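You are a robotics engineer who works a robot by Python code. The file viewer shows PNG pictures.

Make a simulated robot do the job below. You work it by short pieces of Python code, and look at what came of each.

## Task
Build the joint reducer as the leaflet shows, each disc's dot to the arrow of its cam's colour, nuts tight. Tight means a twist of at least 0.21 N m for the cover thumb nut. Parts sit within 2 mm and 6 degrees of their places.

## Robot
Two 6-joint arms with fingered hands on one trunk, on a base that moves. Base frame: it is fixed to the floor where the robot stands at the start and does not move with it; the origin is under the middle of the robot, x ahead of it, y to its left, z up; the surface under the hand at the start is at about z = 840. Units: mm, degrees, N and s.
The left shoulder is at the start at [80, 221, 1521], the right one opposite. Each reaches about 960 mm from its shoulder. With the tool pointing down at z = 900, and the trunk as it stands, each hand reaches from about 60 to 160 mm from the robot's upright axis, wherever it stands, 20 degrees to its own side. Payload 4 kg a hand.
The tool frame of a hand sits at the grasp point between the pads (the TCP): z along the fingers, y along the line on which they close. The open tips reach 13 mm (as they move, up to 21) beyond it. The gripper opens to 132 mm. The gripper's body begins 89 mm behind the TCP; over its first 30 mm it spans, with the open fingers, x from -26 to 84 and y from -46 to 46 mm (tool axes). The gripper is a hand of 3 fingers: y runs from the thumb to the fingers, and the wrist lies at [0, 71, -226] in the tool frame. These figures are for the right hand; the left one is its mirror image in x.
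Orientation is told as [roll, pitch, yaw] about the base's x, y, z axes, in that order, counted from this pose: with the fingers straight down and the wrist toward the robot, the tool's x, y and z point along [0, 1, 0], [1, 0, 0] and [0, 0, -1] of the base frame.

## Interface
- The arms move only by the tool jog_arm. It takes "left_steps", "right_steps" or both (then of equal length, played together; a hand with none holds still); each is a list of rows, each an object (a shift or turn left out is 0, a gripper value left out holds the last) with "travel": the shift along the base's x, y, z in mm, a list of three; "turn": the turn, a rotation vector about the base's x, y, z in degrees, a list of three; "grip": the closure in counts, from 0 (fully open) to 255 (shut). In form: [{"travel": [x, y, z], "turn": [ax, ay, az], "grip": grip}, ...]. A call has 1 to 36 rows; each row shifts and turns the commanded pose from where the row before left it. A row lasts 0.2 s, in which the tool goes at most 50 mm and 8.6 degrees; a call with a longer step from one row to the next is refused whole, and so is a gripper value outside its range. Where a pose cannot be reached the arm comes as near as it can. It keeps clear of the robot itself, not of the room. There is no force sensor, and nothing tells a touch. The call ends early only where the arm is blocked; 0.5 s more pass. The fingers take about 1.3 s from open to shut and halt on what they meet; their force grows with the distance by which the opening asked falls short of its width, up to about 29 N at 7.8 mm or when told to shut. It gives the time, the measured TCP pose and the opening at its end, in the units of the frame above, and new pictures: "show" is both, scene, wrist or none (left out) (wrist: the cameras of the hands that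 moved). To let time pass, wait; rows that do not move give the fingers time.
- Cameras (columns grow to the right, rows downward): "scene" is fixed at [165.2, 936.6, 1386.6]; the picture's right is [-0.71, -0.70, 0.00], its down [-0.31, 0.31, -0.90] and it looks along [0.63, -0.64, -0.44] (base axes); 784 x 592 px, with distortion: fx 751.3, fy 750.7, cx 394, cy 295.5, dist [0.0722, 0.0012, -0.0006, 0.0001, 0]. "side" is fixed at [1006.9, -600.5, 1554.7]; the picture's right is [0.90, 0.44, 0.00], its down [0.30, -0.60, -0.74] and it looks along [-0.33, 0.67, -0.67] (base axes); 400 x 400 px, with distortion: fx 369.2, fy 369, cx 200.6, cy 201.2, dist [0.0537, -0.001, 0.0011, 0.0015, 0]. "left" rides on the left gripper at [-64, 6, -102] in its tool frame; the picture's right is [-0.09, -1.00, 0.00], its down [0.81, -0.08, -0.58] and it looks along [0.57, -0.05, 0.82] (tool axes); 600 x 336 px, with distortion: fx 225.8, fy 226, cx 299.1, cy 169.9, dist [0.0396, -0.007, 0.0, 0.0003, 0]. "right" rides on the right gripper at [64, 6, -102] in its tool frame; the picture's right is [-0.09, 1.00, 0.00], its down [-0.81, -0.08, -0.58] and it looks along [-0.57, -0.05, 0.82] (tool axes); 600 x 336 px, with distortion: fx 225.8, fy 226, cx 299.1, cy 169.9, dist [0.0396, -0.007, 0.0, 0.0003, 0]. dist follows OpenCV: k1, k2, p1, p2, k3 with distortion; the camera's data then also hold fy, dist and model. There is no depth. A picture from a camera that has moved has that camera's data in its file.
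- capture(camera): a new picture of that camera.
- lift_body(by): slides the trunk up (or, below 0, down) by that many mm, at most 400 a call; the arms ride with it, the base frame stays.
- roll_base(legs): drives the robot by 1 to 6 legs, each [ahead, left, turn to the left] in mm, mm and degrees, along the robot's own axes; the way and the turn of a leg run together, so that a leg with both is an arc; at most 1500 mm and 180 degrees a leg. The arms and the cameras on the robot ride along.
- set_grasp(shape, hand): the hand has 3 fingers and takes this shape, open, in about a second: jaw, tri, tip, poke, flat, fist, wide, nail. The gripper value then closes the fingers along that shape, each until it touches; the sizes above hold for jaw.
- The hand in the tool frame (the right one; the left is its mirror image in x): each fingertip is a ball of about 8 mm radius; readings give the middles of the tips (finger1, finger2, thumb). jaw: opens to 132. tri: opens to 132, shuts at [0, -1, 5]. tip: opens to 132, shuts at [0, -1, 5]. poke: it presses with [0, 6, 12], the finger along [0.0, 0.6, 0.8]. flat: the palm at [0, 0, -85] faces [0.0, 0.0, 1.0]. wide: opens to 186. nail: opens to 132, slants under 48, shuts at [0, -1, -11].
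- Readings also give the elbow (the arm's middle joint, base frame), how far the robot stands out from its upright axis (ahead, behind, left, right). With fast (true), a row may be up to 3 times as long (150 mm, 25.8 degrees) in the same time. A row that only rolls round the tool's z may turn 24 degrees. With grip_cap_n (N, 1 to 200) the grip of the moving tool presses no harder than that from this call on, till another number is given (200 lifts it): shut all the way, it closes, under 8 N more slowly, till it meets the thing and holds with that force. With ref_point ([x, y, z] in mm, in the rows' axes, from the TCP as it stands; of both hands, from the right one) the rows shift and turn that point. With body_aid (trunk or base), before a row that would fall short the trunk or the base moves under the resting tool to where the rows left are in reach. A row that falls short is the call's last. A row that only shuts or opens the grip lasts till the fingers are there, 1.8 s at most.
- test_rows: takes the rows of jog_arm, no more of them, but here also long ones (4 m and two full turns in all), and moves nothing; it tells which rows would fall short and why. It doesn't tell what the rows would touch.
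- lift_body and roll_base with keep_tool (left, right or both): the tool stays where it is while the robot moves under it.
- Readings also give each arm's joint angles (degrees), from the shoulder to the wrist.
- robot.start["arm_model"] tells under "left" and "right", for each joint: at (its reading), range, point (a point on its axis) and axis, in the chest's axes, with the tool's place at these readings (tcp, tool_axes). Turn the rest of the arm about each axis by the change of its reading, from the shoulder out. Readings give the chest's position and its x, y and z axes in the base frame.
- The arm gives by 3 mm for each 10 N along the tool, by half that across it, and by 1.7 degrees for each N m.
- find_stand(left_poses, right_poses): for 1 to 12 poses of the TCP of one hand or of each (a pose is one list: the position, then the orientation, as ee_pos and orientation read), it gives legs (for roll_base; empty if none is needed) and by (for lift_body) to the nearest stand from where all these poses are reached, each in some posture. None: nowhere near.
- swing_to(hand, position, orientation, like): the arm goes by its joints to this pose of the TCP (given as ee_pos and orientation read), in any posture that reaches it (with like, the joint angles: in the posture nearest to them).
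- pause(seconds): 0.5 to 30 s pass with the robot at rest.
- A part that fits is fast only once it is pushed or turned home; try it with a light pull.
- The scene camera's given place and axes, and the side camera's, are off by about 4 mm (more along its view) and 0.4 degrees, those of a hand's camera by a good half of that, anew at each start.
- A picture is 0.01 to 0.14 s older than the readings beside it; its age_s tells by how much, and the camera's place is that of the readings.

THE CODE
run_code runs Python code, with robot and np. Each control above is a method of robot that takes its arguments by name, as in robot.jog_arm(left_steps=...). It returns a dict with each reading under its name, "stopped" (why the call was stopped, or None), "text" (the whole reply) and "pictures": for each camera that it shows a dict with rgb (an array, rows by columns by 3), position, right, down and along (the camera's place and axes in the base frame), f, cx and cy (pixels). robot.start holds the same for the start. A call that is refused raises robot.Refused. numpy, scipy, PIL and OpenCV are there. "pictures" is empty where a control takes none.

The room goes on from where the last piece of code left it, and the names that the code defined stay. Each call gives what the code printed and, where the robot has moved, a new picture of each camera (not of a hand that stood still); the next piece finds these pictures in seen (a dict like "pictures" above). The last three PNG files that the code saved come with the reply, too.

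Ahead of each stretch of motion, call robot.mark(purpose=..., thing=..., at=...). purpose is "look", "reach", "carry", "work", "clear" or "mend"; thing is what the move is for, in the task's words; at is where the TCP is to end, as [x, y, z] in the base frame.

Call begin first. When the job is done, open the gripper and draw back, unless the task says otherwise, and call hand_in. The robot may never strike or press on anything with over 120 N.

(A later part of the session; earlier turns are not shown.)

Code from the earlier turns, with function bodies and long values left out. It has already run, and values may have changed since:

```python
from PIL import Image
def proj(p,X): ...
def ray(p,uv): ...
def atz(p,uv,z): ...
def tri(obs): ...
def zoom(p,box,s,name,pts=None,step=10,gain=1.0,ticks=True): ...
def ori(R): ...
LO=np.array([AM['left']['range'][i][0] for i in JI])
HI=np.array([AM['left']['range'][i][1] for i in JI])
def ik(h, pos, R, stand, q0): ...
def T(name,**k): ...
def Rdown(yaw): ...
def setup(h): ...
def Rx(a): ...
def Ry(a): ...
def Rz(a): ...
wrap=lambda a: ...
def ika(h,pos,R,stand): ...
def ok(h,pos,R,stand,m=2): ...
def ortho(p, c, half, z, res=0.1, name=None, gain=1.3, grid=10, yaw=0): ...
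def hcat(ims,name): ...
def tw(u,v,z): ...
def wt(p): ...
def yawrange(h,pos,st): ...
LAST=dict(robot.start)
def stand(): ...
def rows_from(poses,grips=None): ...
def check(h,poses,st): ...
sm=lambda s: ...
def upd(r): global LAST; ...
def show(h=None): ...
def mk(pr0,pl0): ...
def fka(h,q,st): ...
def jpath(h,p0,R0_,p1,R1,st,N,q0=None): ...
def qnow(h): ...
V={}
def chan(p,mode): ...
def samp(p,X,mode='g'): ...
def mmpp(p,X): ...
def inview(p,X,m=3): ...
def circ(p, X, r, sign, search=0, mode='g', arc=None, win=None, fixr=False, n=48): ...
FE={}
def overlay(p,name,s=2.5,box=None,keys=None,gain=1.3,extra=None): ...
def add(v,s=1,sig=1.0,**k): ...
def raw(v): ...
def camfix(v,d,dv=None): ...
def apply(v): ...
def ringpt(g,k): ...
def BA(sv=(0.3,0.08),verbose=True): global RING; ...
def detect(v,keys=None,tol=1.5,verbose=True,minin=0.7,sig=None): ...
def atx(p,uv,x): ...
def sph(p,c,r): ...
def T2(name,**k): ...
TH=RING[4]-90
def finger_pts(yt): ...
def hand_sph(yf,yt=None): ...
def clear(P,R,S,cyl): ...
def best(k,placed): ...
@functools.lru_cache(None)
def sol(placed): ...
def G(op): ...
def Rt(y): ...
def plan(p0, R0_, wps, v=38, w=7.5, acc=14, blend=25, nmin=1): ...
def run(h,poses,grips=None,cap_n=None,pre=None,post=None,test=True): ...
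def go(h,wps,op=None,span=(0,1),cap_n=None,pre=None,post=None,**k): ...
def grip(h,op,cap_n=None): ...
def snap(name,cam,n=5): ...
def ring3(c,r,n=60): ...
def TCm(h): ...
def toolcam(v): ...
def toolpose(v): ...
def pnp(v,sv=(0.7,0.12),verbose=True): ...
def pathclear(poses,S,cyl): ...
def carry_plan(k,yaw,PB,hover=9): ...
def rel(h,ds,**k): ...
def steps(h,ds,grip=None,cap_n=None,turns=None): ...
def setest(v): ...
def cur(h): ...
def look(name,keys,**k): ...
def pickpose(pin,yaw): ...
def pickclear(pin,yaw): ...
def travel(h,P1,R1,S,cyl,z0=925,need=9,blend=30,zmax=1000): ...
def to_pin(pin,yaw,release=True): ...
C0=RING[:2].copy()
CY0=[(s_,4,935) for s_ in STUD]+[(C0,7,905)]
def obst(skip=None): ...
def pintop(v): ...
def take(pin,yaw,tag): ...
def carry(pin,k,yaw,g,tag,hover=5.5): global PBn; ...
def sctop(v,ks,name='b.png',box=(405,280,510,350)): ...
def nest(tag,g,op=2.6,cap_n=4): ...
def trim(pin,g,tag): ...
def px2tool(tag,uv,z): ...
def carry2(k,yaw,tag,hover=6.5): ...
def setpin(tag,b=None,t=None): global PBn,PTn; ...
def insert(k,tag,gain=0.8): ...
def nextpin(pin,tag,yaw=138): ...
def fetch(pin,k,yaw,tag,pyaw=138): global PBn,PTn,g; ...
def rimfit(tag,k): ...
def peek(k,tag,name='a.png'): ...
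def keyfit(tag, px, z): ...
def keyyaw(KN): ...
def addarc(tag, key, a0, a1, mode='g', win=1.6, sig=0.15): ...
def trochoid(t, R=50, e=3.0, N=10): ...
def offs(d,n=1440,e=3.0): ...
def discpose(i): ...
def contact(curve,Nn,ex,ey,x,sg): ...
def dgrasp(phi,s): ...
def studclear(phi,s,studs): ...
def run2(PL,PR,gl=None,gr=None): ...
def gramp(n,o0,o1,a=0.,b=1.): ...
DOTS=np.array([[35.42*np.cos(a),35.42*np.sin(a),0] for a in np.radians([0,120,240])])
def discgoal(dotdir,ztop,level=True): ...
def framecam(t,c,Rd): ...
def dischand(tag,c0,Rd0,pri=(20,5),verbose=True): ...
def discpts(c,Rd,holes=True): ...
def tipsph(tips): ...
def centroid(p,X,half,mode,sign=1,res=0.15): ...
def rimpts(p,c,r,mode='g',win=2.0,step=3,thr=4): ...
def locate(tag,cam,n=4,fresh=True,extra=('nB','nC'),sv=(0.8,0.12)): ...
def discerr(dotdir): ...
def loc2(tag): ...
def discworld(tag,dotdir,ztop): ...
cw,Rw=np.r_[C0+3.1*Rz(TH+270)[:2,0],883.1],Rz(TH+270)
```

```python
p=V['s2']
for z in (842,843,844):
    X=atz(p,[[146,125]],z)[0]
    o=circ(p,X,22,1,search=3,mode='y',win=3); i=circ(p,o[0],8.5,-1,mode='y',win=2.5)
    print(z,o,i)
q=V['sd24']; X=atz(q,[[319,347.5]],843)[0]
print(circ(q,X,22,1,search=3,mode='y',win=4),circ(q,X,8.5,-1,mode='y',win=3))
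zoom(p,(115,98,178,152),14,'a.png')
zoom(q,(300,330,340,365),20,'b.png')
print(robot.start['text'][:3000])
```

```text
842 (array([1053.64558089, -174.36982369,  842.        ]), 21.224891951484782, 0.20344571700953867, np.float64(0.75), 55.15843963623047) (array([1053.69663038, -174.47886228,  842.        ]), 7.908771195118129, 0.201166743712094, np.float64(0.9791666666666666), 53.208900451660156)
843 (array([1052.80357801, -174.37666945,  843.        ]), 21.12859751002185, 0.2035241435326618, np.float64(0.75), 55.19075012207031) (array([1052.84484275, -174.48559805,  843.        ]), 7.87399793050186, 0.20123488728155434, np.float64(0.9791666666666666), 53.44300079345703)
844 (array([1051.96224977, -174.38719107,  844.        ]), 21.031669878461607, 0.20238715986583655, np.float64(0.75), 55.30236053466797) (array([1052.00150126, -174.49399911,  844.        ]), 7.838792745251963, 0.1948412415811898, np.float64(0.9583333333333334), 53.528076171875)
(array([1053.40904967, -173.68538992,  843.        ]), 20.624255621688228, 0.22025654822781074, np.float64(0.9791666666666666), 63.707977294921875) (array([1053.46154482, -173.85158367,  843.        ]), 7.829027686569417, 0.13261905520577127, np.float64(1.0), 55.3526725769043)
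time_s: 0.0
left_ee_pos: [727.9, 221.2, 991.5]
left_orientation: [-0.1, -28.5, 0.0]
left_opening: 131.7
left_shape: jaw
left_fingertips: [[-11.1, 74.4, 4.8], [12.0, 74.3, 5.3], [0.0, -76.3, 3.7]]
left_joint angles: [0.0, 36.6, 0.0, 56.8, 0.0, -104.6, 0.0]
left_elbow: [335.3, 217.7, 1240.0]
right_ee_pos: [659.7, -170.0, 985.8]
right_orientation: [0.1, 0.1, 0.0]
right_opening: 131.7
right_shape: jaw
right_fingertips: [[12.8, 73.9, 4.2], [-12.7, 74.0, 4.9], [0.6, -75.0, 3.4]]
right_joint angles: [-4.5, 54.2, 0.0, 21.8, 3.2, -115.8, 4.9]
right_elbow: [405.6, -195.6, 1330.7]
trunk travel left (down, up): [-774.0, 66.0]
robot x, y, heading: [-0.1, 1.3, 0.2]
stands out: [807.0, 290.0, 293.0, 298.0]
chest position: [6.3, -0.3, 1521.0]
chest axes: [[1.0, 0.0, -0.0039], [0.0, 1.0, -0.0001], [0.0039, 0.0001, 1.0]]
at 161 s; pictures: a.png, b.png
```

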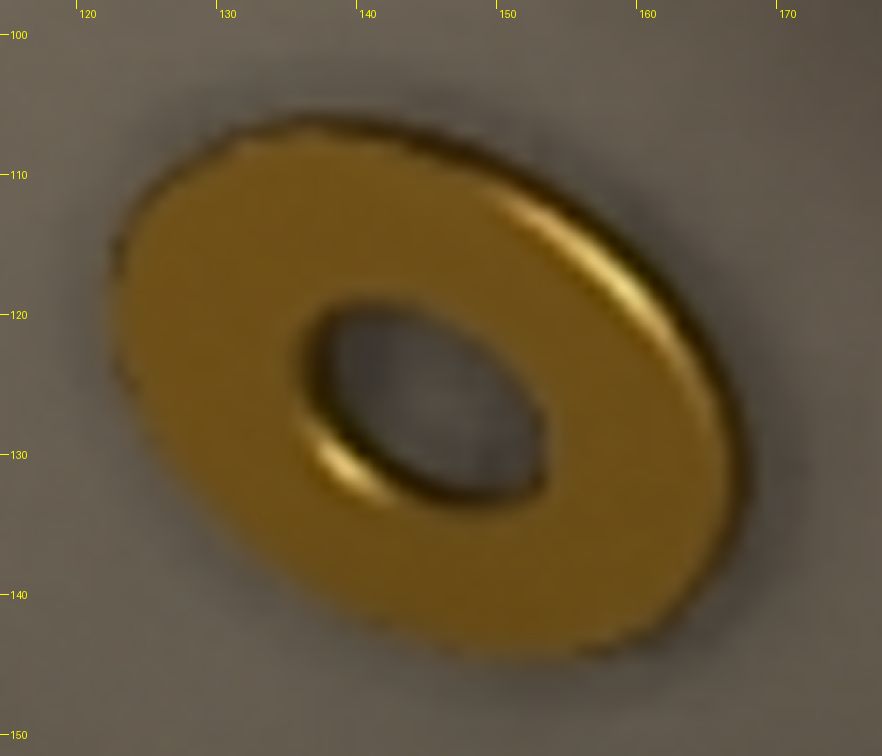

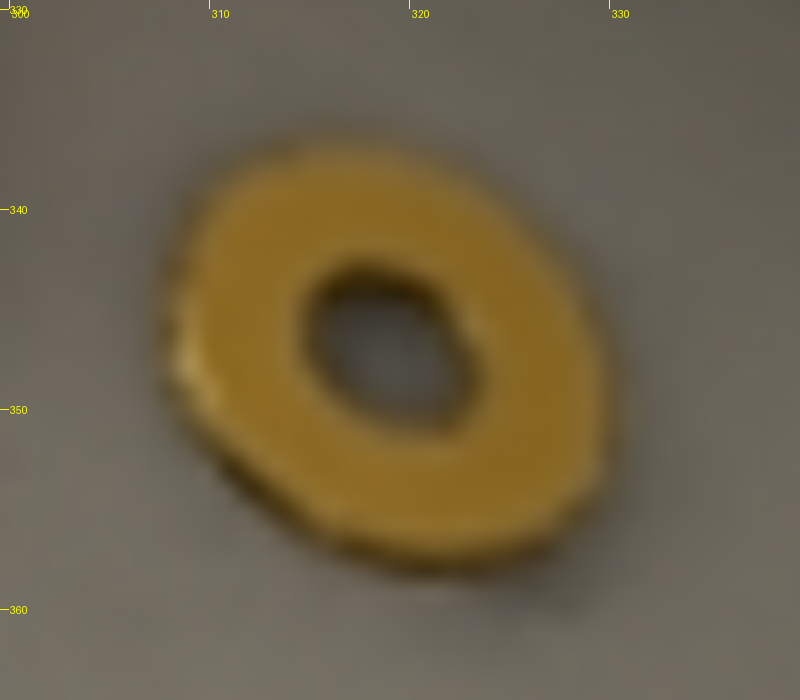

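```python
SP=np.array([1053.4,-174.1,842.]); OC=np.array([697,362,850.])
def yr(h,pos,cz,st=None,m=2):
    st=(stand() if st is None else np.array(st,float)).copy(); st[3]=cz
    g=[y for y in range(-180,180,5) if ok(h,np.array(pos,float),Rt(y),st,m)]
    if not g: return '-'
    out=[];a=b=g[0]
    for y in g[1:]:
        if y==b+5: b=y
        else: out.append((a,b)); a=b=y
    out.append((a,b)); return out
print(LO,HI)
for cz in (1580,1550,1520,1500,1480,1460,1440):
    print(cz,'R sp853',yr('right',[*SP[:2],853],cz),'sp900',yr('right',[*SP[:2],900],cz),'| asm905',yr('right',[*C0,905],cz),'asm950',yr('right',[*C0,955],cz),'| L cam854',yr('left',[*OC[:2],854],cz),'900',yr('left',[*OC[:2],900],cz))
q=V['sd24']
print('model arm leaflet corner',wt(atz(q,[[283,391]],840)[0]),wt(atz(q,[[283,391]],900)[0]))
print('seam',[wt(x).round(0) for x in atz(q,[[135,346],[290,378]],840)])
print('leaflet corners',wt(tri([(V['sc24'],[411.5,97]),(q,[399,247])])[0]),wt(tri([(V['sc24'],[260,148]),(q,[380,115])])[0]),wt(atz(q,[[291,308]],840)[0]),wt(SP))
print('stand', [wt(x).round(0) for x in atz(q,[[291,308],[386,329]],840)])
```

```text
[-107.  -66.    2. -164. -115. -172.] [107. 124. 147. 164. 115. 172.]
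1580 R sp853 - sp900 [(-180, -145), (105, 150), (165, 175)] | asm905 [(-180, -155), (-140, -5), (70, 175)] asm950 [(-180, -155), (-140, -30), (95, 175)] | L cam854 [(-180, -20), (5, 165)] 900 [(-180, -60), (45, 165)]
1550 R sp853 [(-180, -160), (120, 155), (165, 175)] sp900 [(-180, -125), (85, 150), (170, 175)] | asm905 [(-180, -155), (-140, -20), (85, 175)] asm950 [(-180, -160), (-140, -40), (100, 175)] | L cam854 [(-180, -50), (35, 165)] 900 [(-180, -70), (55, 165)]
1520 R sp853 [(-180, -140), (95, 150), (165, 175)] sp900 [(-180, -110), (70, 150), (170, 175)] | asm905 [(-180, -155), (-140, -30), (95, 175)] asm950 [(-180, -160), (-140, -45), (110, 175)] | L cam854 [(-180, -65), (50, 165)] 900 [(-180, -75), (60, 165)]
1500 R sp853 [(-180, -125), (85, 150), (170, 175)] sp900 [(-180, -100), (60, 150), (170, 175)] | asm905 [(-180, -160), (-140, -40), (100, 175)] asm950 [(-180, -160), (-140, -50), (115, 175)] | L cam854 [(-180, -70), (55, 165)] 900 [(-180, -85), (65, 165)]
1480 R sp853 [(-180, -115), (75, 150), (170, 175)] sp900 [(-180, -90), (50, 150), (170, 175)] | asm905 [(-180, -160), (-140, -45), (105, 175)] asm950 [(-180, -160), (-135, -55), (120, 175)] | L cam854 [(-180, -75), (60, 165)] 900 [(-180, -85), (70, 165)]
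1460 R sp853 [(-180, -105), (60, 150), (170, 175)] sp900 [(-180, -80), (35, 150), (170, 175)] | asm905 [(-180, -160), (-140, -50), (110, 175)] asm950 [(-180, -160), (-135, -60), (120, 175)] | L cam854 [(-180, -80), (65, 165)] 900 [(-180, -90), (75, 165)]
1440 R sp853 [(-180, -95), (50, 150), (170, 175)] sp900 [(-180, -65), (25, 150), (170, 175)] | asm905 [(-180, -160), (-135, -50), (115, 175)] asm950 [(-180, -160), (-135, -60), (125, 175)] | L cam854 [(-180, -85), (70, 165)] 900 [(-180, -95), (80, 160)]
model arm leaflet corner [ 132.29300146 -528.98528143  840.        ] [ 125.43473692 -554.54108548  900.        ]
seam [array([-160., -512.,  840.]), array([ 144., -503.,  840.])]
leaflet corners [ 278.25634945 -364.01659061 1096.45639971] [ 287.34044344   59.69235152 1102.28944697] [ 139.05033278 -353.87331059  840.        ] [ 195.67528565 -431.29143568  842.        ]
stand [array([ 139., -354.,  840.]), array([ 329., -356.,  840.])]
at 161 s; pictures: none, as the robot has not moved
```

```python
print(CY0)
Pl,Rl=cur('left'); Pr,Rr=cur('right')
R1=Rt(-120); 
PL=plan(Pl,Rl,[(np.r_[Pl[:2],968],Rl),(np.r_[OC[:2],962],R1),(np.r_[OC[:2],947],R1)],blend=22)
print(len(PL),check('left',PL,stand()))
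cy=[c for c in obst() if c[2]>902]
print(pathclear(PL,hand_sph(56),cy).round(0))
R2=Rt(144)
PR=plan(Pr,Rr,[(tw(150,-431,960),R2),(np.r_[SP[:2],945],R2)],blend=40)
print(len(PR),check('right',PR,stand()))
for p_,R_ in PL: print(wt(p_).round(0),ori(R_).round(0))
```

```text
[(array([835.10968012, 217.26493695]), 4, 935), (array([712.28197419, 253.88944588]), 4, 935), (array([741.97807202, 129.20527779]), 4, 935), (array([763.12324211, 200.11988687]), 7, 905)]
10 ..........
[28. 28. 28. 28. 28. 28. 28. 28. 32. 37. 41. 47. 51. 45. 43. 38. 33. 30.
 28. 26. 23. 21. 18. 18. 21. 25. 27. 33. 36. 39. 41. 45. 44. 44. 43. 43.]
8 ........
[ -5.   9. 907.] [   7.   -1. -141.]
[ -5.   9. 916.] [   7.   -1. -141.]
[ -5.   9. 939.] [   7.   -1. -141.]
[ -7.  22. 967.] [   7.   -1. -139.]
[-11.  55. 966.] [   5.   -1. -132.]
[-16.  88. 965.] [   4.   -1. -125.]
[-20. 121. 964.] [   2.   -1. -118.]
[-24. 154. 963.] [   1.   -0. -111.]
[-27. 172. 956.] [   0.   -0. -107.]
[-27. 173. 947.] [   0.    0. -107.]
at 161 s; pictures: none, as the robot has not moved
```

```python
robot.mark(purpose='reach',thing='brass spacer',at=[float(SP[0]),float(SP[1]),885.])
upd(robot.set_grasp(shape='nail',hand='right')); print(LAST['right_fingertips'],LAST['right_opening'])
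Pl,Rl=cur('left'); Pr,Rr=cur('right')
PL=plan(Pl,Rl,[(np.r_[Pl[:2],968],Rl),(np.r_[OC[:2],962],R1),(np.r_[OC[:2],947],R1)],blend=22)
PR=plan(Pr,Rr,[(tw(150,-431,960),R2),(np.r_[SP[:2],945],R2)],blend=40,nmin=len(PL)-1)
run2(PL,PR,gramp(len(PL),92,34,0.3,0.95),gramp(len(PR),132,48,0,0.85))
upd(robot.lift_body(by=-60)); show()
```

```text
[[12.1, 72.2, 6.4], [-11.6, 73.0, 6.0], [-0.4, -73.3, 4.0]] 129.8
left [698.8 361.1 947.4] err [ 1.8 -0.9  0.4] [-0.3, 0.2, -107.0] 33.7 1579.7
right [1054.3 -175.3  942.6] err [ 0.9 -1.2 -2.4] [0.1, 0.1, 157.3] 48.6 1579.7
left [695.7, 361.2, 889.1] [-0.2, 0.2, -107.0] open 33.8 [[-12.2, 25.1, 5.6], [12.2, 25.4, 5.9], [0.4, -26.2, 4.4]] [-20.7, -9.9, 0.0, 101.4, -39.6, -84.9, -98.6]
right [1053.7, -175.8, 883.7] [0.1, 0.1, 157.3] open 48.6 [[13.1, 32.5, -9.9], [-11.7, 31.8, -11.9], [0.4, -33.1, -12.2]] [19.0, 24.3, 0.0, 58.1, -16.0, -44.6, -155.1]
t 166.6 stop None base [336.0, 94.4, 13.6] chest [339.1, 97.2, 1519.8]
at 167 s; pictures: scene, right, left, side
```

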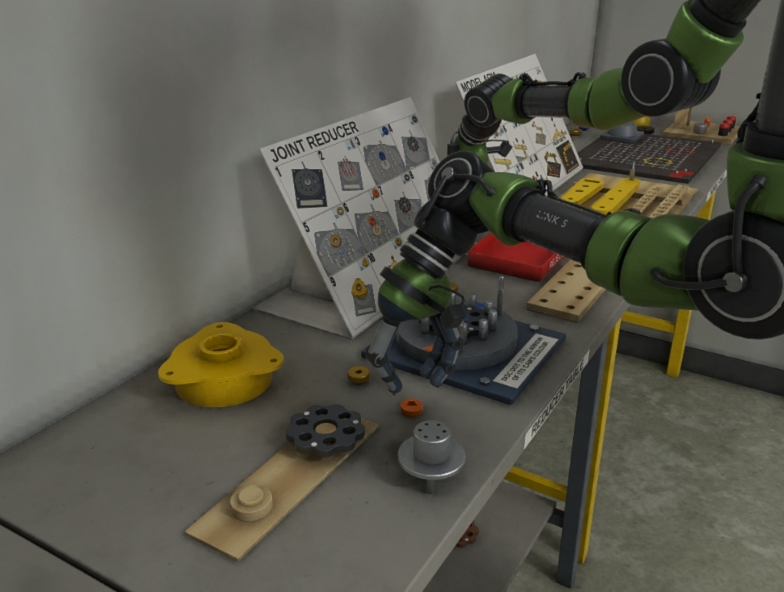

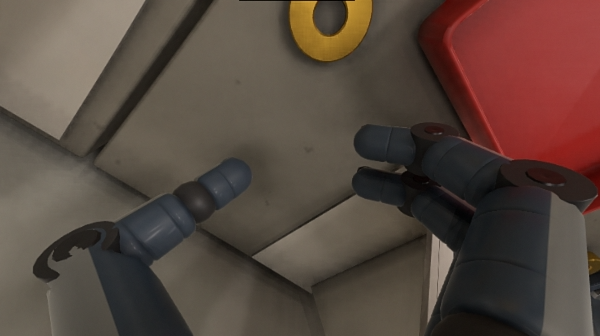

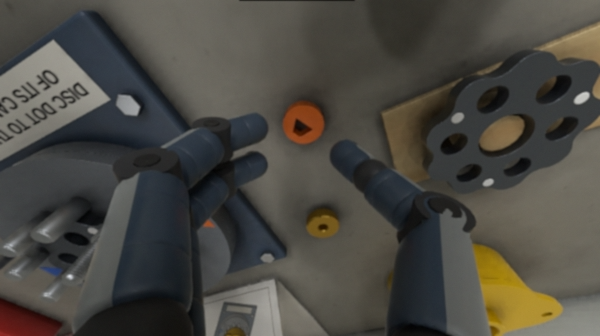

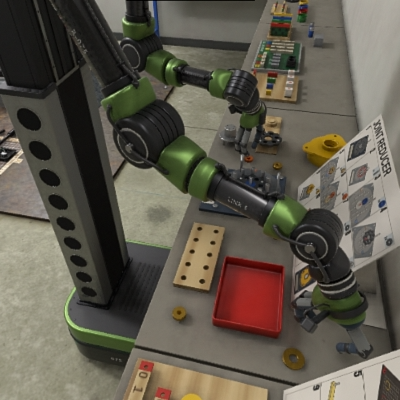

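```python
snap('s3','right'); snap('sd25','side'); snap('sc25','scene'); snap('o1','left')
p=V['s3']; q=V['sd25']
X=atz(p,[[331,17]],842)[0]; print(X)
print(circ(p,X,7.9,-1,search=3,mode='y',win=2.0))
X=atz(q,[[292,358]],842)[0]
print(circ(q,X,21,1,search=3,mode='y',win=4),circ(q,X,7.9,-1,search=3,mode='y',win=3))
zoom(q,(150,150,400,400),4,'a.png',step=50)
zoom(p,(0,0,600,336),2.2,'b.png',step=50,gain=1.2)
d=np.abs(V['sc25']['rgb'].astype(int)-V['sc24']['rgb'].astype(int)).max(2); d2=np.abs(V['sd25']['rgb'].astype(int)-V['sd24']['rgb'].astype(int)).max(2)
hcat([Image.fromarray(np.clip(d*4,0,255).astype(np.uint8)).convert('RGB'),Image.fromarray(np.clip(d2*4,0,255).astype(np.uint8)).convert('RGB').resize((592,592))],'c.png')
```

```text
[1012.89021433 -219.01679802  842.        ]
(array([1013.0815886 , -220.11168001,  842.        ]), 8.562179029461674, 0.07510523431021235, np.float64(0.6875), 94.71255493164062)
(array([1014.29640892, -218.05369245,  842.        ]), 20.733246177540188, 0.16605162287893974, np.float64(0.9375), 38.819488525390625) (array([1013.95596402, -218.27415836,  842.        ]), 7.77282304538106, 0.27674969556429607, np.float64(1.0), 36.206573486328125)
at 167 s; pictures: a.png, b.png, c.png
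```

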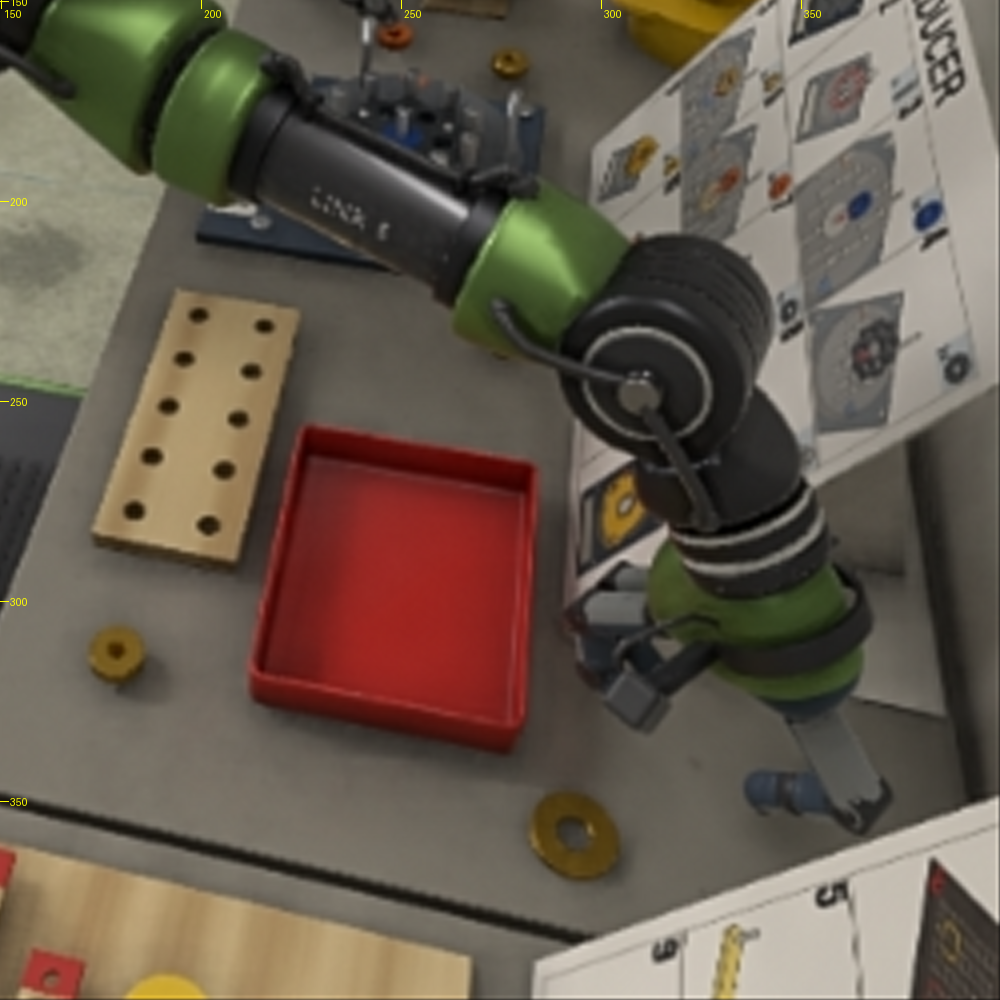

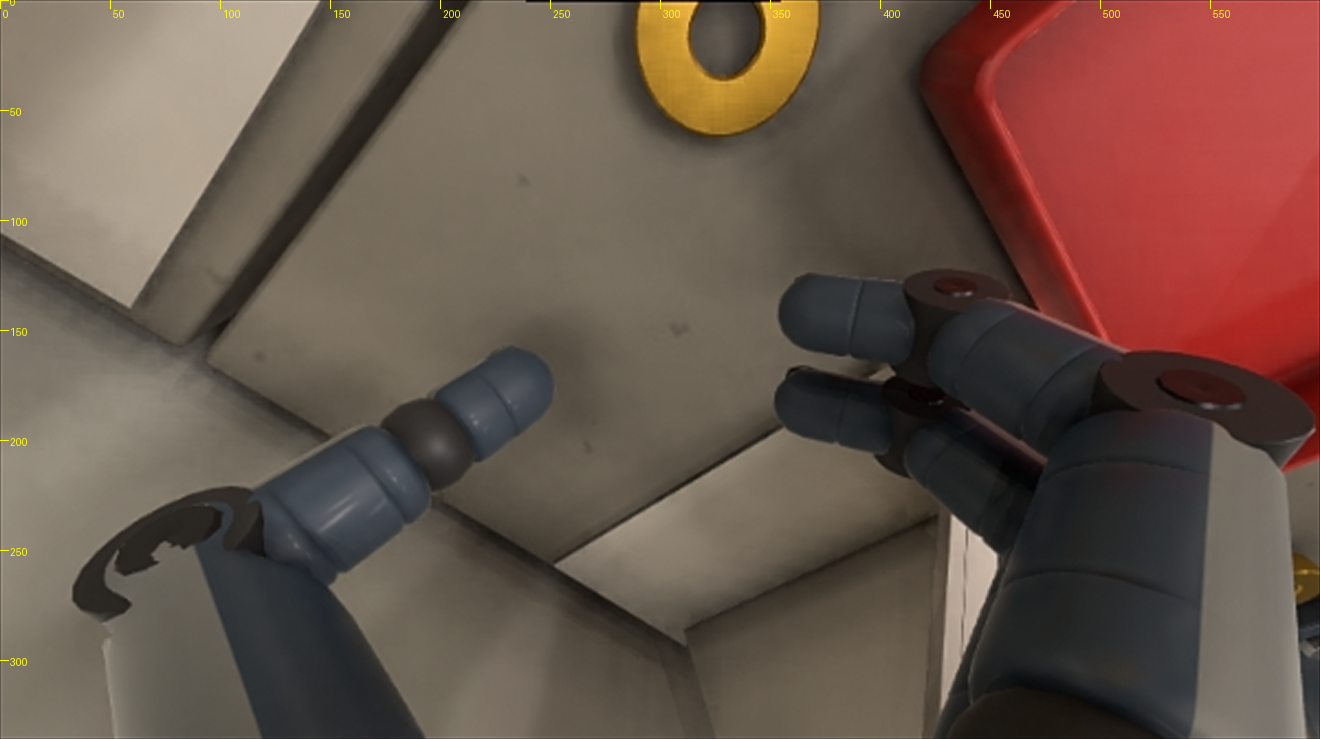

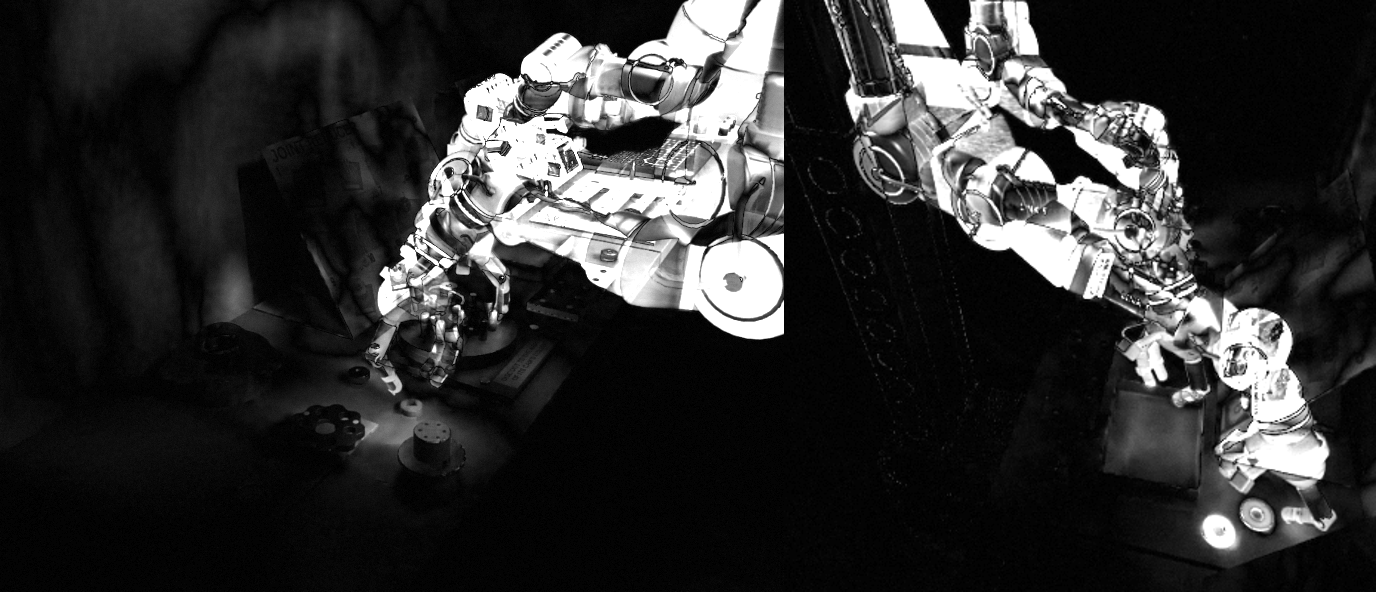

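```python
SP=np.array([1013.6,-219.0,842.]); print(wt(SP))
p=V['s3']; q=V['sd25']
zoom(q,(275,280,385,380),9,'a.png',step=10,gain=1.5)
zoom(p,(330,90,600,260),4.5,'b.png',step=10,gain=1.8)
zoom(p,(10,140,280,310),4.5,'c.png',step=10,gain=1.5)
print('tray top corner',tri([(q,[280.5,330.5]),(V['s2'],[173,72])]))
print([wt(x).round(1) for x in atz(q,[[280.5,330.5],[212.5,319],[284,266],[225.5,256.5]],868)])
st=stand()
for y in range(130,200,5): print(y,ika('right',np.r_[SP[:2],838],Rt(y),st))
```

```text
[ 146.5553805  -465.74843667  842.        ]
tray top corner (array([ 974.91641908, -192.01964133,  868.47700301]), [array([-1.4,  0.5]), array([-0.5,  3.7])])
[array([ 117.7, -428.5,  868. ]), array([ -18.3, -435.6,  868. ]), array([ 114.8, -265.5,  868. ]), array([ -21.5, -269.2,  868. ])]
130 (array([  22.33404104,   21.84222169,   53.61520284,  -26.64664826,
        -42.06527247, -137.517288  ]), np.float64(46.64397735056389))
135 (array([  22.98360488,   21.28423041,   54.47343339,  -22.18455204,
        -40.07258823, -145.29353677]), np.float64(48.57128886570388))
140 (array([  23.66316594,   20.85241064,   55.13331895,  -17.12189835,
        -38.43107197, -153.61624269]), np.float64(50.078767159501126))
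145 (array([  24.36559269,   20.54729502,   55.59733221,  -11.52815277,
        -37.21239278, -162.43040559]), np.float64(51.152073596092464))
150 (array([  25.08325688,   20.36939083,   55.86702659,   -5.53726472,
        -36.47719913, -171.61603474]), np.float64(51.78093643940326))
155 (array([ 25.80819122,  20.31904232,  55.94323783,   0.65718034,
       -36.26564938, 179.00682848]), np.float64(51.95931289753423))
160 (array([ 26.53226444,  20.39635329,  55.8261934 ,   6.82700516,
       -36.58984525, 169.65289141]), np.float64(51.68548563146919))
165 (array([ 27.24736473,  20.60116551,  55.51554239,  12.74836556,
       -37.4313434 , 160.53250981]), np.float64(50.96209034255628))
170 (array([ 27.94558233,  20.9330919 ,  55.01030941,  18.23885603,
       -38.74490905, 151.81440678]), np.float64(49.796073461482706))
175 (array([ 28.61938149,  21.3916062 ,  54.30876713,  23.17839298,
       -40.46677765, 143.6046148 ]), np.float64(48.19858143587442))
180 (array([ 29.26175359,  21.97619434,  53.40821243,  27.51011835,
       -42.52409464, 135.94539689]), np.float64(46.184785486881765))
185 (array([ 29.86634461,  22.68657874,  52.30461692,  31.22757955,
       -44.84271778, 128.82788741]), np.float64(43.77364782069526))
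190 (array([ 30.42755256,  23.52303632,  50.99210041,  34.35732277,
       -47.35216269, 122.20930585]), np.float64(40.98763700951531))
195 (array([ 30.94059286,  24.48684971,  49.46213692,  36.94333564,
       -49.98781356, 116.02828918]), np.float64(37.8524015080244))
at 167 s; pictures: a.png, b.png, c.png
```

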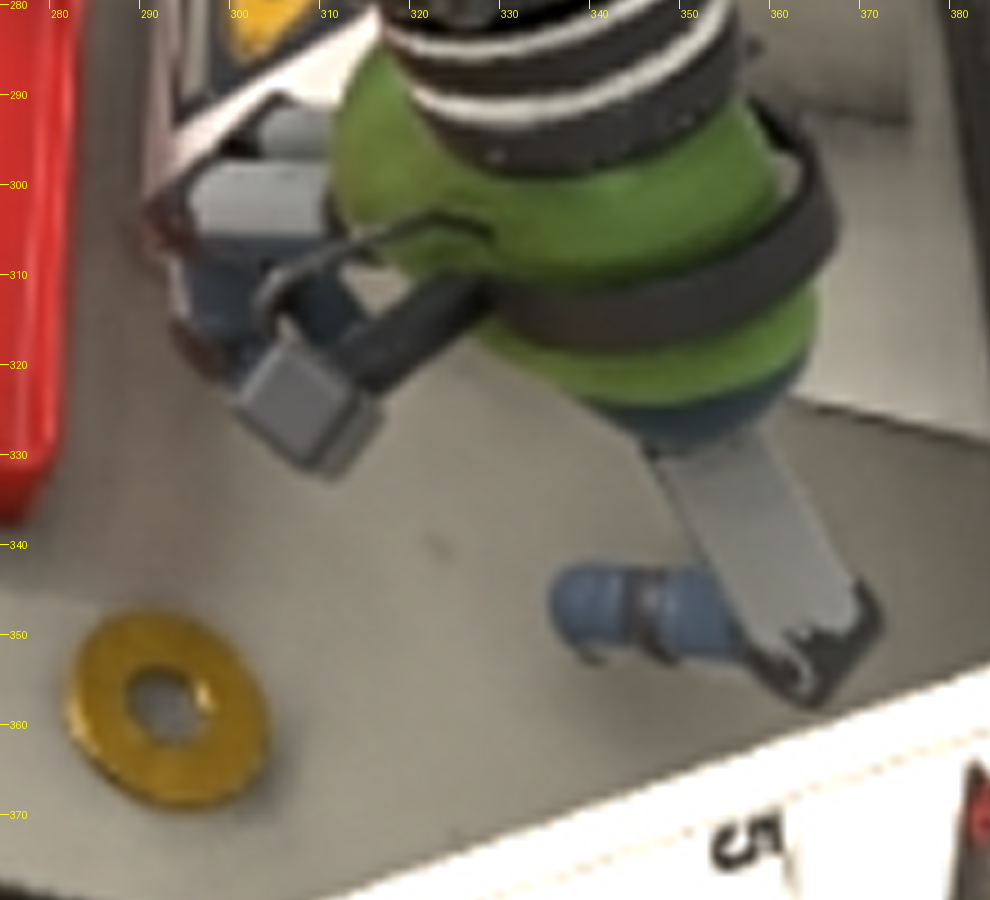

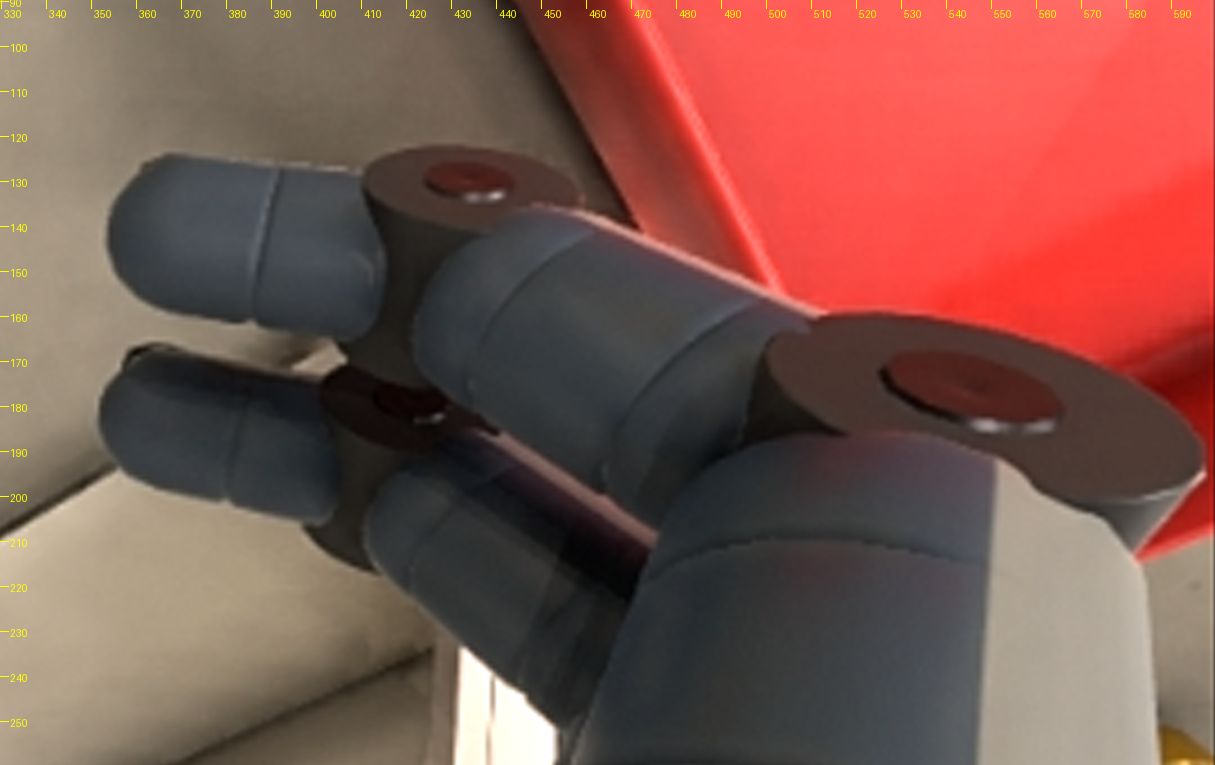

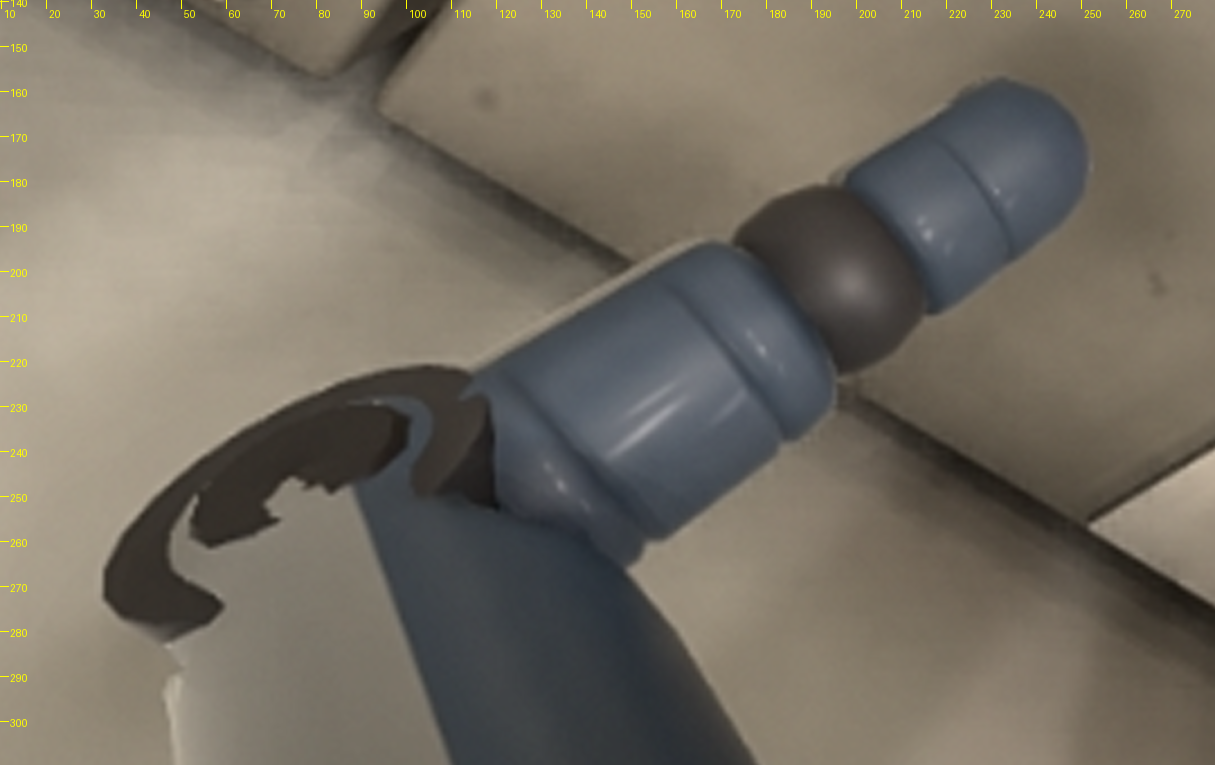

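```python
t=toolcam('s3')
def atx(t,uv,x):
    d=ray(t,[uv])[0]; return t['position']+d*(x-t['position'][0])/d[0]
for nm,uv,xs in [('f1 tip',(371,142),(12.4,)),('f2 tip',(367,183),(-12,)),('f1 dip',(434,130),(20,21,22)),('f2 dip',(421,179),(-4,-3,-2)),('f1 pip',(544,177),(22,24,26)),('th tip',(233,176),(0,)),('th ball',(194,202),(0,)),('th pip',(73,248),(10,12,14)),('nail f2',(361,167),(-12,-9,-7))]:
    print(nm,[atx(t,uv,x).round(1) for x in xs])
P_,R_=toolpose('s3')
for nm,uv,uv2 in [('th ball',(194,202),(346.5,347.5)),('th tip',(233,176),(339.5,346.5)),('th pip',(73,248),(363,354)),('f1 dip',(434,130),(296.5,318.5)),('f1 pip',(544,177),(293,304.5))]:
    X,e=tri([(p,uv),(q,uv2)]); print(nm,(R_.T@(X-P_)).round(1),e)
# tray rim from hand cam
print([wt(x).round(1) for x in atz(p,[[446,38],[470,100],[502,155],[470,5]],868)])
print([wt(x).round(1) for x in atz(p,[[419,35],[445,90],[470,138]],841)])
print('other leaflet',[wt(x).round(1) for x in atz(p,[[60,139],[82,156],[145,0],[200,0]],840)])
```

```text
f1 tip [array([ 12.4,  32.2, -11.2])]
f2 tip [array([-12. ,  32.9,  -9.3])]
f1 dip [array([ 20. ,  52.7, -19.8]), array([ 21. ,  51.5, -21.7]), array([ 22. ,  50.4, -23.6])]
f2 dip [array([ -4. ,  53.3, -19. ]), array([ -3. ,  52.5, -20.3]), array([ -2. ,  51.8, -21.5])]
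f1 pip [array([ 22. ,  62. , -53.4]), array([ 24. ,  59.1, -55.7]), array([ 26. ,  56.2, -58. ])]
th tip [array([  0. , -32.6, -10.9])]
th ball [array([ -0. , -45.3, -27.7])]
th pip [array([ 10. , -66.9, -55.6]), array([ 12. , -64.1, -57.2]), array([ 14. , -61.4, -58.9])]
nail f2 [array([-12. ,  33.2,   5. ]), array([-9. , 32. ,  0.8]), array([-7. , 31.2, -2. ])]
th ball [  4.6 -42.  -32.3] [array([-0.4, -1.1]), array([ 0.1, -0.2])]
th tip [  2.4 -30.9 -14.9] [array([0.1, 0.7]), array([-0.1,  0.1])]
th pip [  8.4 -68.6 -54.6] [array([0.3, 1. ]), array([-0.1,  0.2])]
f1 dip [ 19.7  52.9 -19.6] [array([0.1, 0.5]), array([-0. ,  0.1])]
f1 pip [ 18.   68.  -48.4] [array([ 0.2, -0.9]), array([ 0.1, -0.1])]
[array([ 115.5, -428.9,  868. ]), array([ 116.8, -394.2,  868. ]), array([ 114.3, -349. ,  868. ]), array([ 104.3, -433.9,  868. ])]
[array([ 115.8, -427.9,  841. ]), array([ 116.4, -390.3,  841. ]), array([ 116.2, -347.1,  841. ])]
other leaflet [array([ 325.9, -530.9,  840. ]), array([ 329.5, -516.2,  840. ]), array([ 211. , -531.1,  840. ]), array([ 190.5, -513.7,  840. ])]
at 167 s; pictures: none, as the robot has not moved
```

```python
def atv(q,uv,v):
    d=ray(q,[uv])[0]; o=wt(q['position']); dd=Rz(-TH)@d; return o+dd*(v-o[1])/dd[1]
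print([atv(q,uv,-531).round(0) for uv in [(283.5,390.5),(312,379.5),(385,353.5),(399,349)]])
print([atv(q,uv,-356).round(0) for uv in [(291,308),(316,281+0),(399,247)]])
def nail_sph(op):
    d=(op-48)/2; S=[]
    F=[(32.5+d,-11,7.5),(52+d,-21,10),(62+d*.5,-53,13),(30,-92,14)]; T=[(32.6+d,-11,8),(45.5+d,-28,9.5),(66+d*.6,-56,15),(30,-92,16)]
    for J,xs,sg in((F,(12,-12),1),(T,(0,),-1)):
        for a,b in zip(J[:-1],J[1:]):
            for t_ in np.linspace(0,1,6):
                y,z,r=np.array(a)*(1-t_)+np.array(b)*t_
                for x in xs: S.append([x,sg*y,z,r])
    S+=[[0,0,-115,47],[68,6,-108,22],[0,25,-160,42],[0,71,-226,55]]
    return np.array(S)
def boxd(W,lo,hi):
    d=np.maximum(np.maximum(np.array(lo)-W,W-np.array(hi)),0); return np.linalg.norm(d,axis=1)
def leafd(W,u0,v0,v1):
    a=np.radians(28.5); e=np.array([np.sin(a),0,np.cos(a)]); n=np.array([np.cos(a),0,-np.sin(a)]); D=W-[u0,0,840]
    return boxd(np.c_[D@e,W[:,1],D@n],[0,v0,0],[300,v1,4])
def envclear(P,R,S):
    W=np.array([wt(x) for x in P+S[:,:3]@R.T])
    return np.array([(boxd(W,[-22,-435,800],[118,-265,868.5])-S[:,3]).min(),(leafd(W,130,-960,-529)-S[:,3]).min(),(leafd(W,139,-357,60)-S[:,3]).min()])
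for y in (55,60,65,70,75,80,85,90):
    print(y,envclear(np.r_[SP[:2],837],Rt(y),nail_sph(44)).round(1),ika('right',np.r_[SP[:2],836],Rt(y),stand()))
```

```text
[array([ 132., -531.,  847.]), array([ 169., -531.,  914.]), array([ 243., -531., 1043.]), array([ 255., -531., 1062.])]
[array([ 139., -356.,  843.]), array([ 170., -356.,  950.]), array([ 276., -356., 1080.])]
55 [28.7 23.5 26.6] (None, np.float64(-15.241907898562829))
60 [25.9 19.7 28.3] (None, np.float64(-10.550363304796349))
65 [23.1 15.6 30.8] (None, np.float64(-5.796074311175573))
70 [20.2 11.6 34. ] (None, np.float64(-1.0143441110723757))
75 [17.4  7.5 35.6] (array([ 18.4600052 ,  38.8774489 ,  23.84424664, -44.01867276,
       -67.44671144, -73.91202275]), np.float64(3.758619876111652))
80 [14.5  3.2 37.1] (array([ 18.52527813,  35.74770071,  29.74306842, -44.00833308,
       -66.26944665, -79.5671789 ]), np.float64(8.48595273536182))
85 [10.3 -0.9 36.1] (array([ 18.64884072,  33.37747792,  34.05186869, -43.88428307,
       -64.40305004, -84.76799756]), np.float64(13.130405273883184))
90 [ 5.5 -5.4 35.2] (array([ 18.83165371,  31.39086692,  37.56364726, -43.52935862,
       -62.17835571, -89.84074313]), np.float64(17.654643540449683))
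at 167 s; pictures: none, as the robot has not moved
```

```python
look('o1',['nC','d00','d01','d02']) if False else None
p=V['o1']
X=atz(p,[[303.5,121]],850)[0]; print(X,circ(p,X,13.75,1,search=2,mode='o',win=2))
zoom(p,(275,95,335,150),14,'a.png',gain=1.5,step=5)
ortho(p,X,20,850,res=0.05,name='b.png',gain=1.6,grid=5,yaw=TH)
```

```text
[694.42883758 364.40390972 850.        ] (array([696.92323208, 363.62138883, 850.        ]), 13.941800500381737, 0.11596553834708234, np.float64(0.7291666666666666), 96.3878173828125)
at 167 s; pictures: a.png, b.png
```

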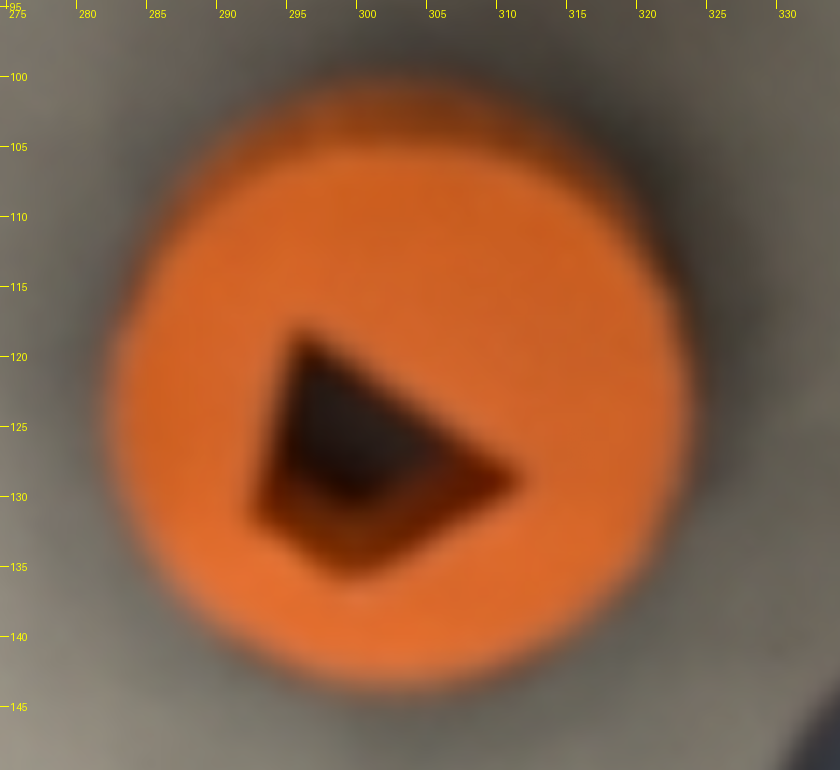

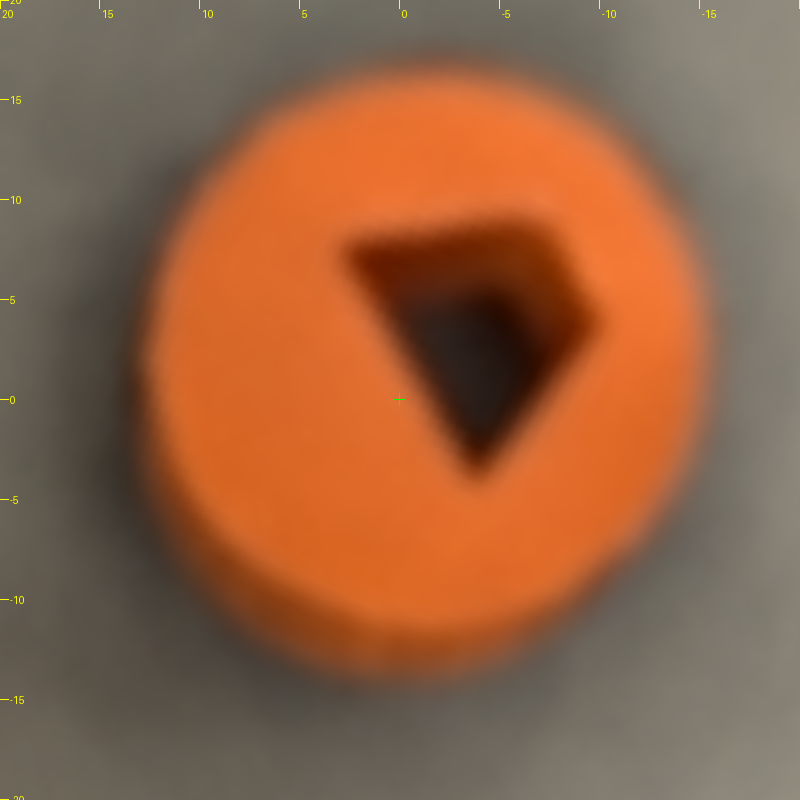

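```python
Pr,Rr=cur('right')
PR=plan(Pr,Rr,[(tw(146,-446,884),Rt(92)),(np.r_[SP[:2],884],Rt(70))],blend=25)
cl=np.array([envclear(P_,R_,nail_sph(46)) for P_,R_ in PR]); print(cl.round(0).T, check('right',PR,stand()))
if cl.min()>12:
    robot.mark(purpose='reach',thing='brass spacer',at=[float(SP[0]),float(SP[1]),862.])
    run('right',PR,gramp(len(PR),48,44,0,0.5))
    upd(robot.lift_body(by=-22)); show()
```

```text
[[37. 36. 34. 33. 31. 30. 28. 26. 24. 24. 26. 28. 30. 31.]
 [48. 51. 51. 40. 28. 18. 11. 10. 15. 22. 26. 29. 30. 30.]
 [28. 27. 26. 25. 25. 25. 25. 26. 27. 29. 31. 36. 41. 43.]] ..............
at 167 s; pictures: none, as the robot has not moved
```

```python
PR=plan(Pr,Rr,[(tw(138,-440,884),Rt(108)),(np.r_[SP[:2],884],Rt(70))],blend=25)
cl=np.array([envclear(P_,R_,nail_sph(46)) for P_,R_ in PR]); print(cl.round(0).T, check('right',PR,stand()))
if cl.min()>15:
    robot.mark(purpose='reach',thing='brass spacer',at=[float(SP[0]),float(SP[1]),862.])
    run('right',PR,gramp(len(PR),48,44,0,0.5))
    upd(robot.lift_body(by=-22)); show()
```

```text
[[37. 35. 32. 29. 25. 21. 19. 19. 20. 22. 24. 28. 30. 31.]
 [48. 51. 49. 36. 24. 18. 18. 20. 21. 24. 27. 29. 30. 30.]
 [28. 28. 28. 28. 30. 33. 36. 36. 35. 34. 35. 38. 41. 43.]] ..............
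right at [1014.6 -218.1  883.1] err [ 1.   0.9 -0.9] rot [ 0.19 -0.12 -0.1 ] open 45.8 chest 1520.1 t 169.9
left [696.2, 359.2, 866.7] [-0.3, 0.2, -107.0] open 33.8 [[-12.2, 25.1, 5.6], [12.2, 25.4, 5.9], [0.4, -26.2, 4.4]] [-20.7, -9.8, 0.0, 101.3, -39.6, -84.8, -98.5]
right [1013.8, -218.9, 861.5] [-0.1, -0.2, 83.4] open 45.8 [[11.5, 30.3, -10.7], [-11.7, 29.9, -10.9], [-0.4, -31.9, -12.8]] [18.9, 32.0, 0.0, 45.4, -40.4, -81.2, -80.7]
t 170.7 stop None base [336.0, 94.4, 13.6] chest [340.0, 96.8, 1500.2]
at 171 s; pictures: scene, right, left, side
```

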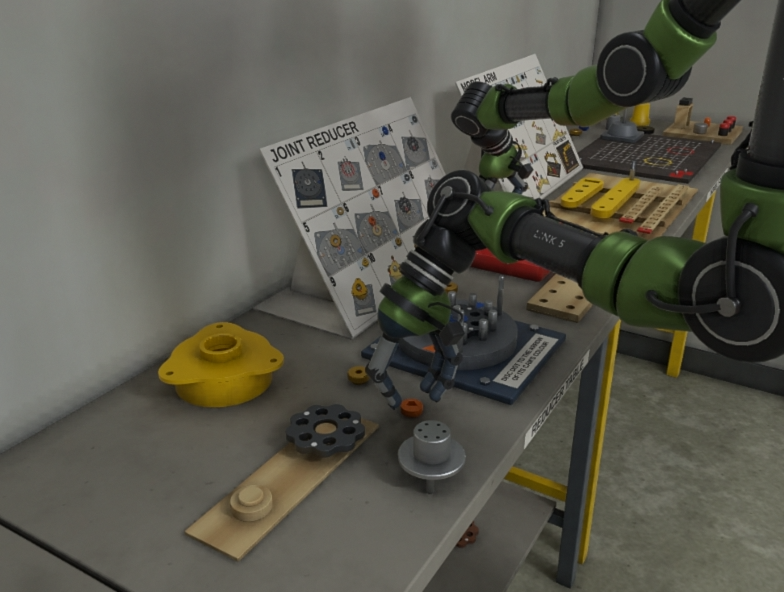

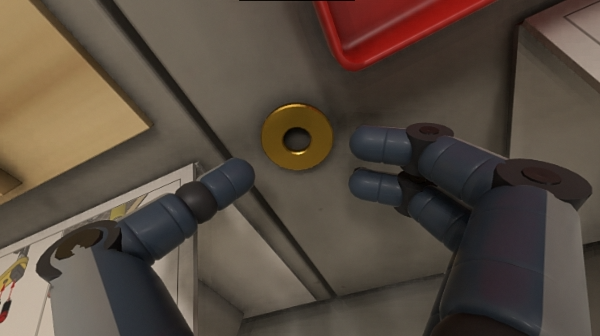

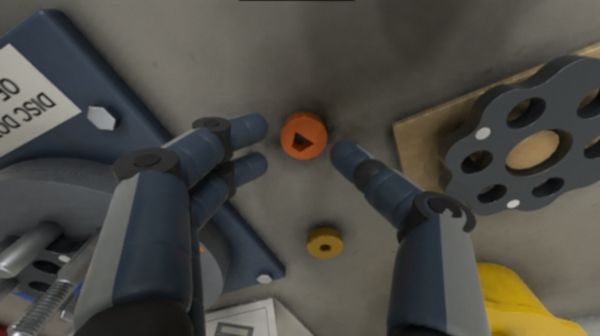

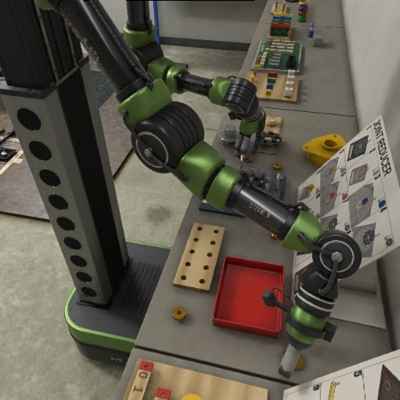

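```python
snap('s4','right'); look('o2',['nC','d00','d01','d02'],cam='left',tol=4)
p=V['s4']; P_,R_=toolpose('s4'); print('R tool',P_,cur('right')[0])
X=atz(p,[[297,137]],842)[0]
o=circ(p,X,21,1,search=2,mode='y',win=2); i=circ(p,o[0],8,-1,mode='y',win=1.5); print(o,i); print('spacer in tool',(R_.T@(o[0]-P_)).round(2))
zoom(p,(250,95,345,180),9,'a.png',gain=1.5,step=10)
p=V['o2']; P_,R_=toolpose('o2'); print('L tool',P_,LAST['left_ee_pos'])
X=atz(p,[[304,138]],850)[0]; o2=circ(p,X,13.75,1,search=2,mode='o',win=2); print(o2,'cam in tool',(R_.T@(o2[0]-P_)).round(2))
zoom(p,(270,105,340,170),11,'b.png',gain=1.5,step=10,pts=proj(p,ring3(o2[0],o2[1])))
```

```text
o2 nC:4.3 d00:3.4 d02:3.3
pnp o2 3 dv [-1.47 -0.24 -0.02  0.08  0.07 -0.  ] rms px 0.15
R tool [1015.59266477 -219.23017351  860.76764522] [1013.8 -218.9  861.5]
(array([1013.91772471, -220.61353001,  842.        ]), 21.073103870931053, 0.11503217164278938, np.float64(1.0), 56.46327590942383) (array([1013.97580131, -220.67305945,  842.        ]), 8.039202791873983, 0.11018378922892516, np.float64(1.0), 52.41944122314453)
spacer in tool [ 1.47 -1.63 18.77]
L tool [697.01824978 360.45687992 866.5653652 ] [696.2, 359.2, 866.7]
(array([695.88732635, 363.98055391, 850.        ]), 13.809933488911364, 0.12998491308689844, np.float64(0.7916666666666666), 82.25899505615234) cam in tool [-2.02 -3.   16.58]
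at 171 s; pictures: a.png, b.png
```

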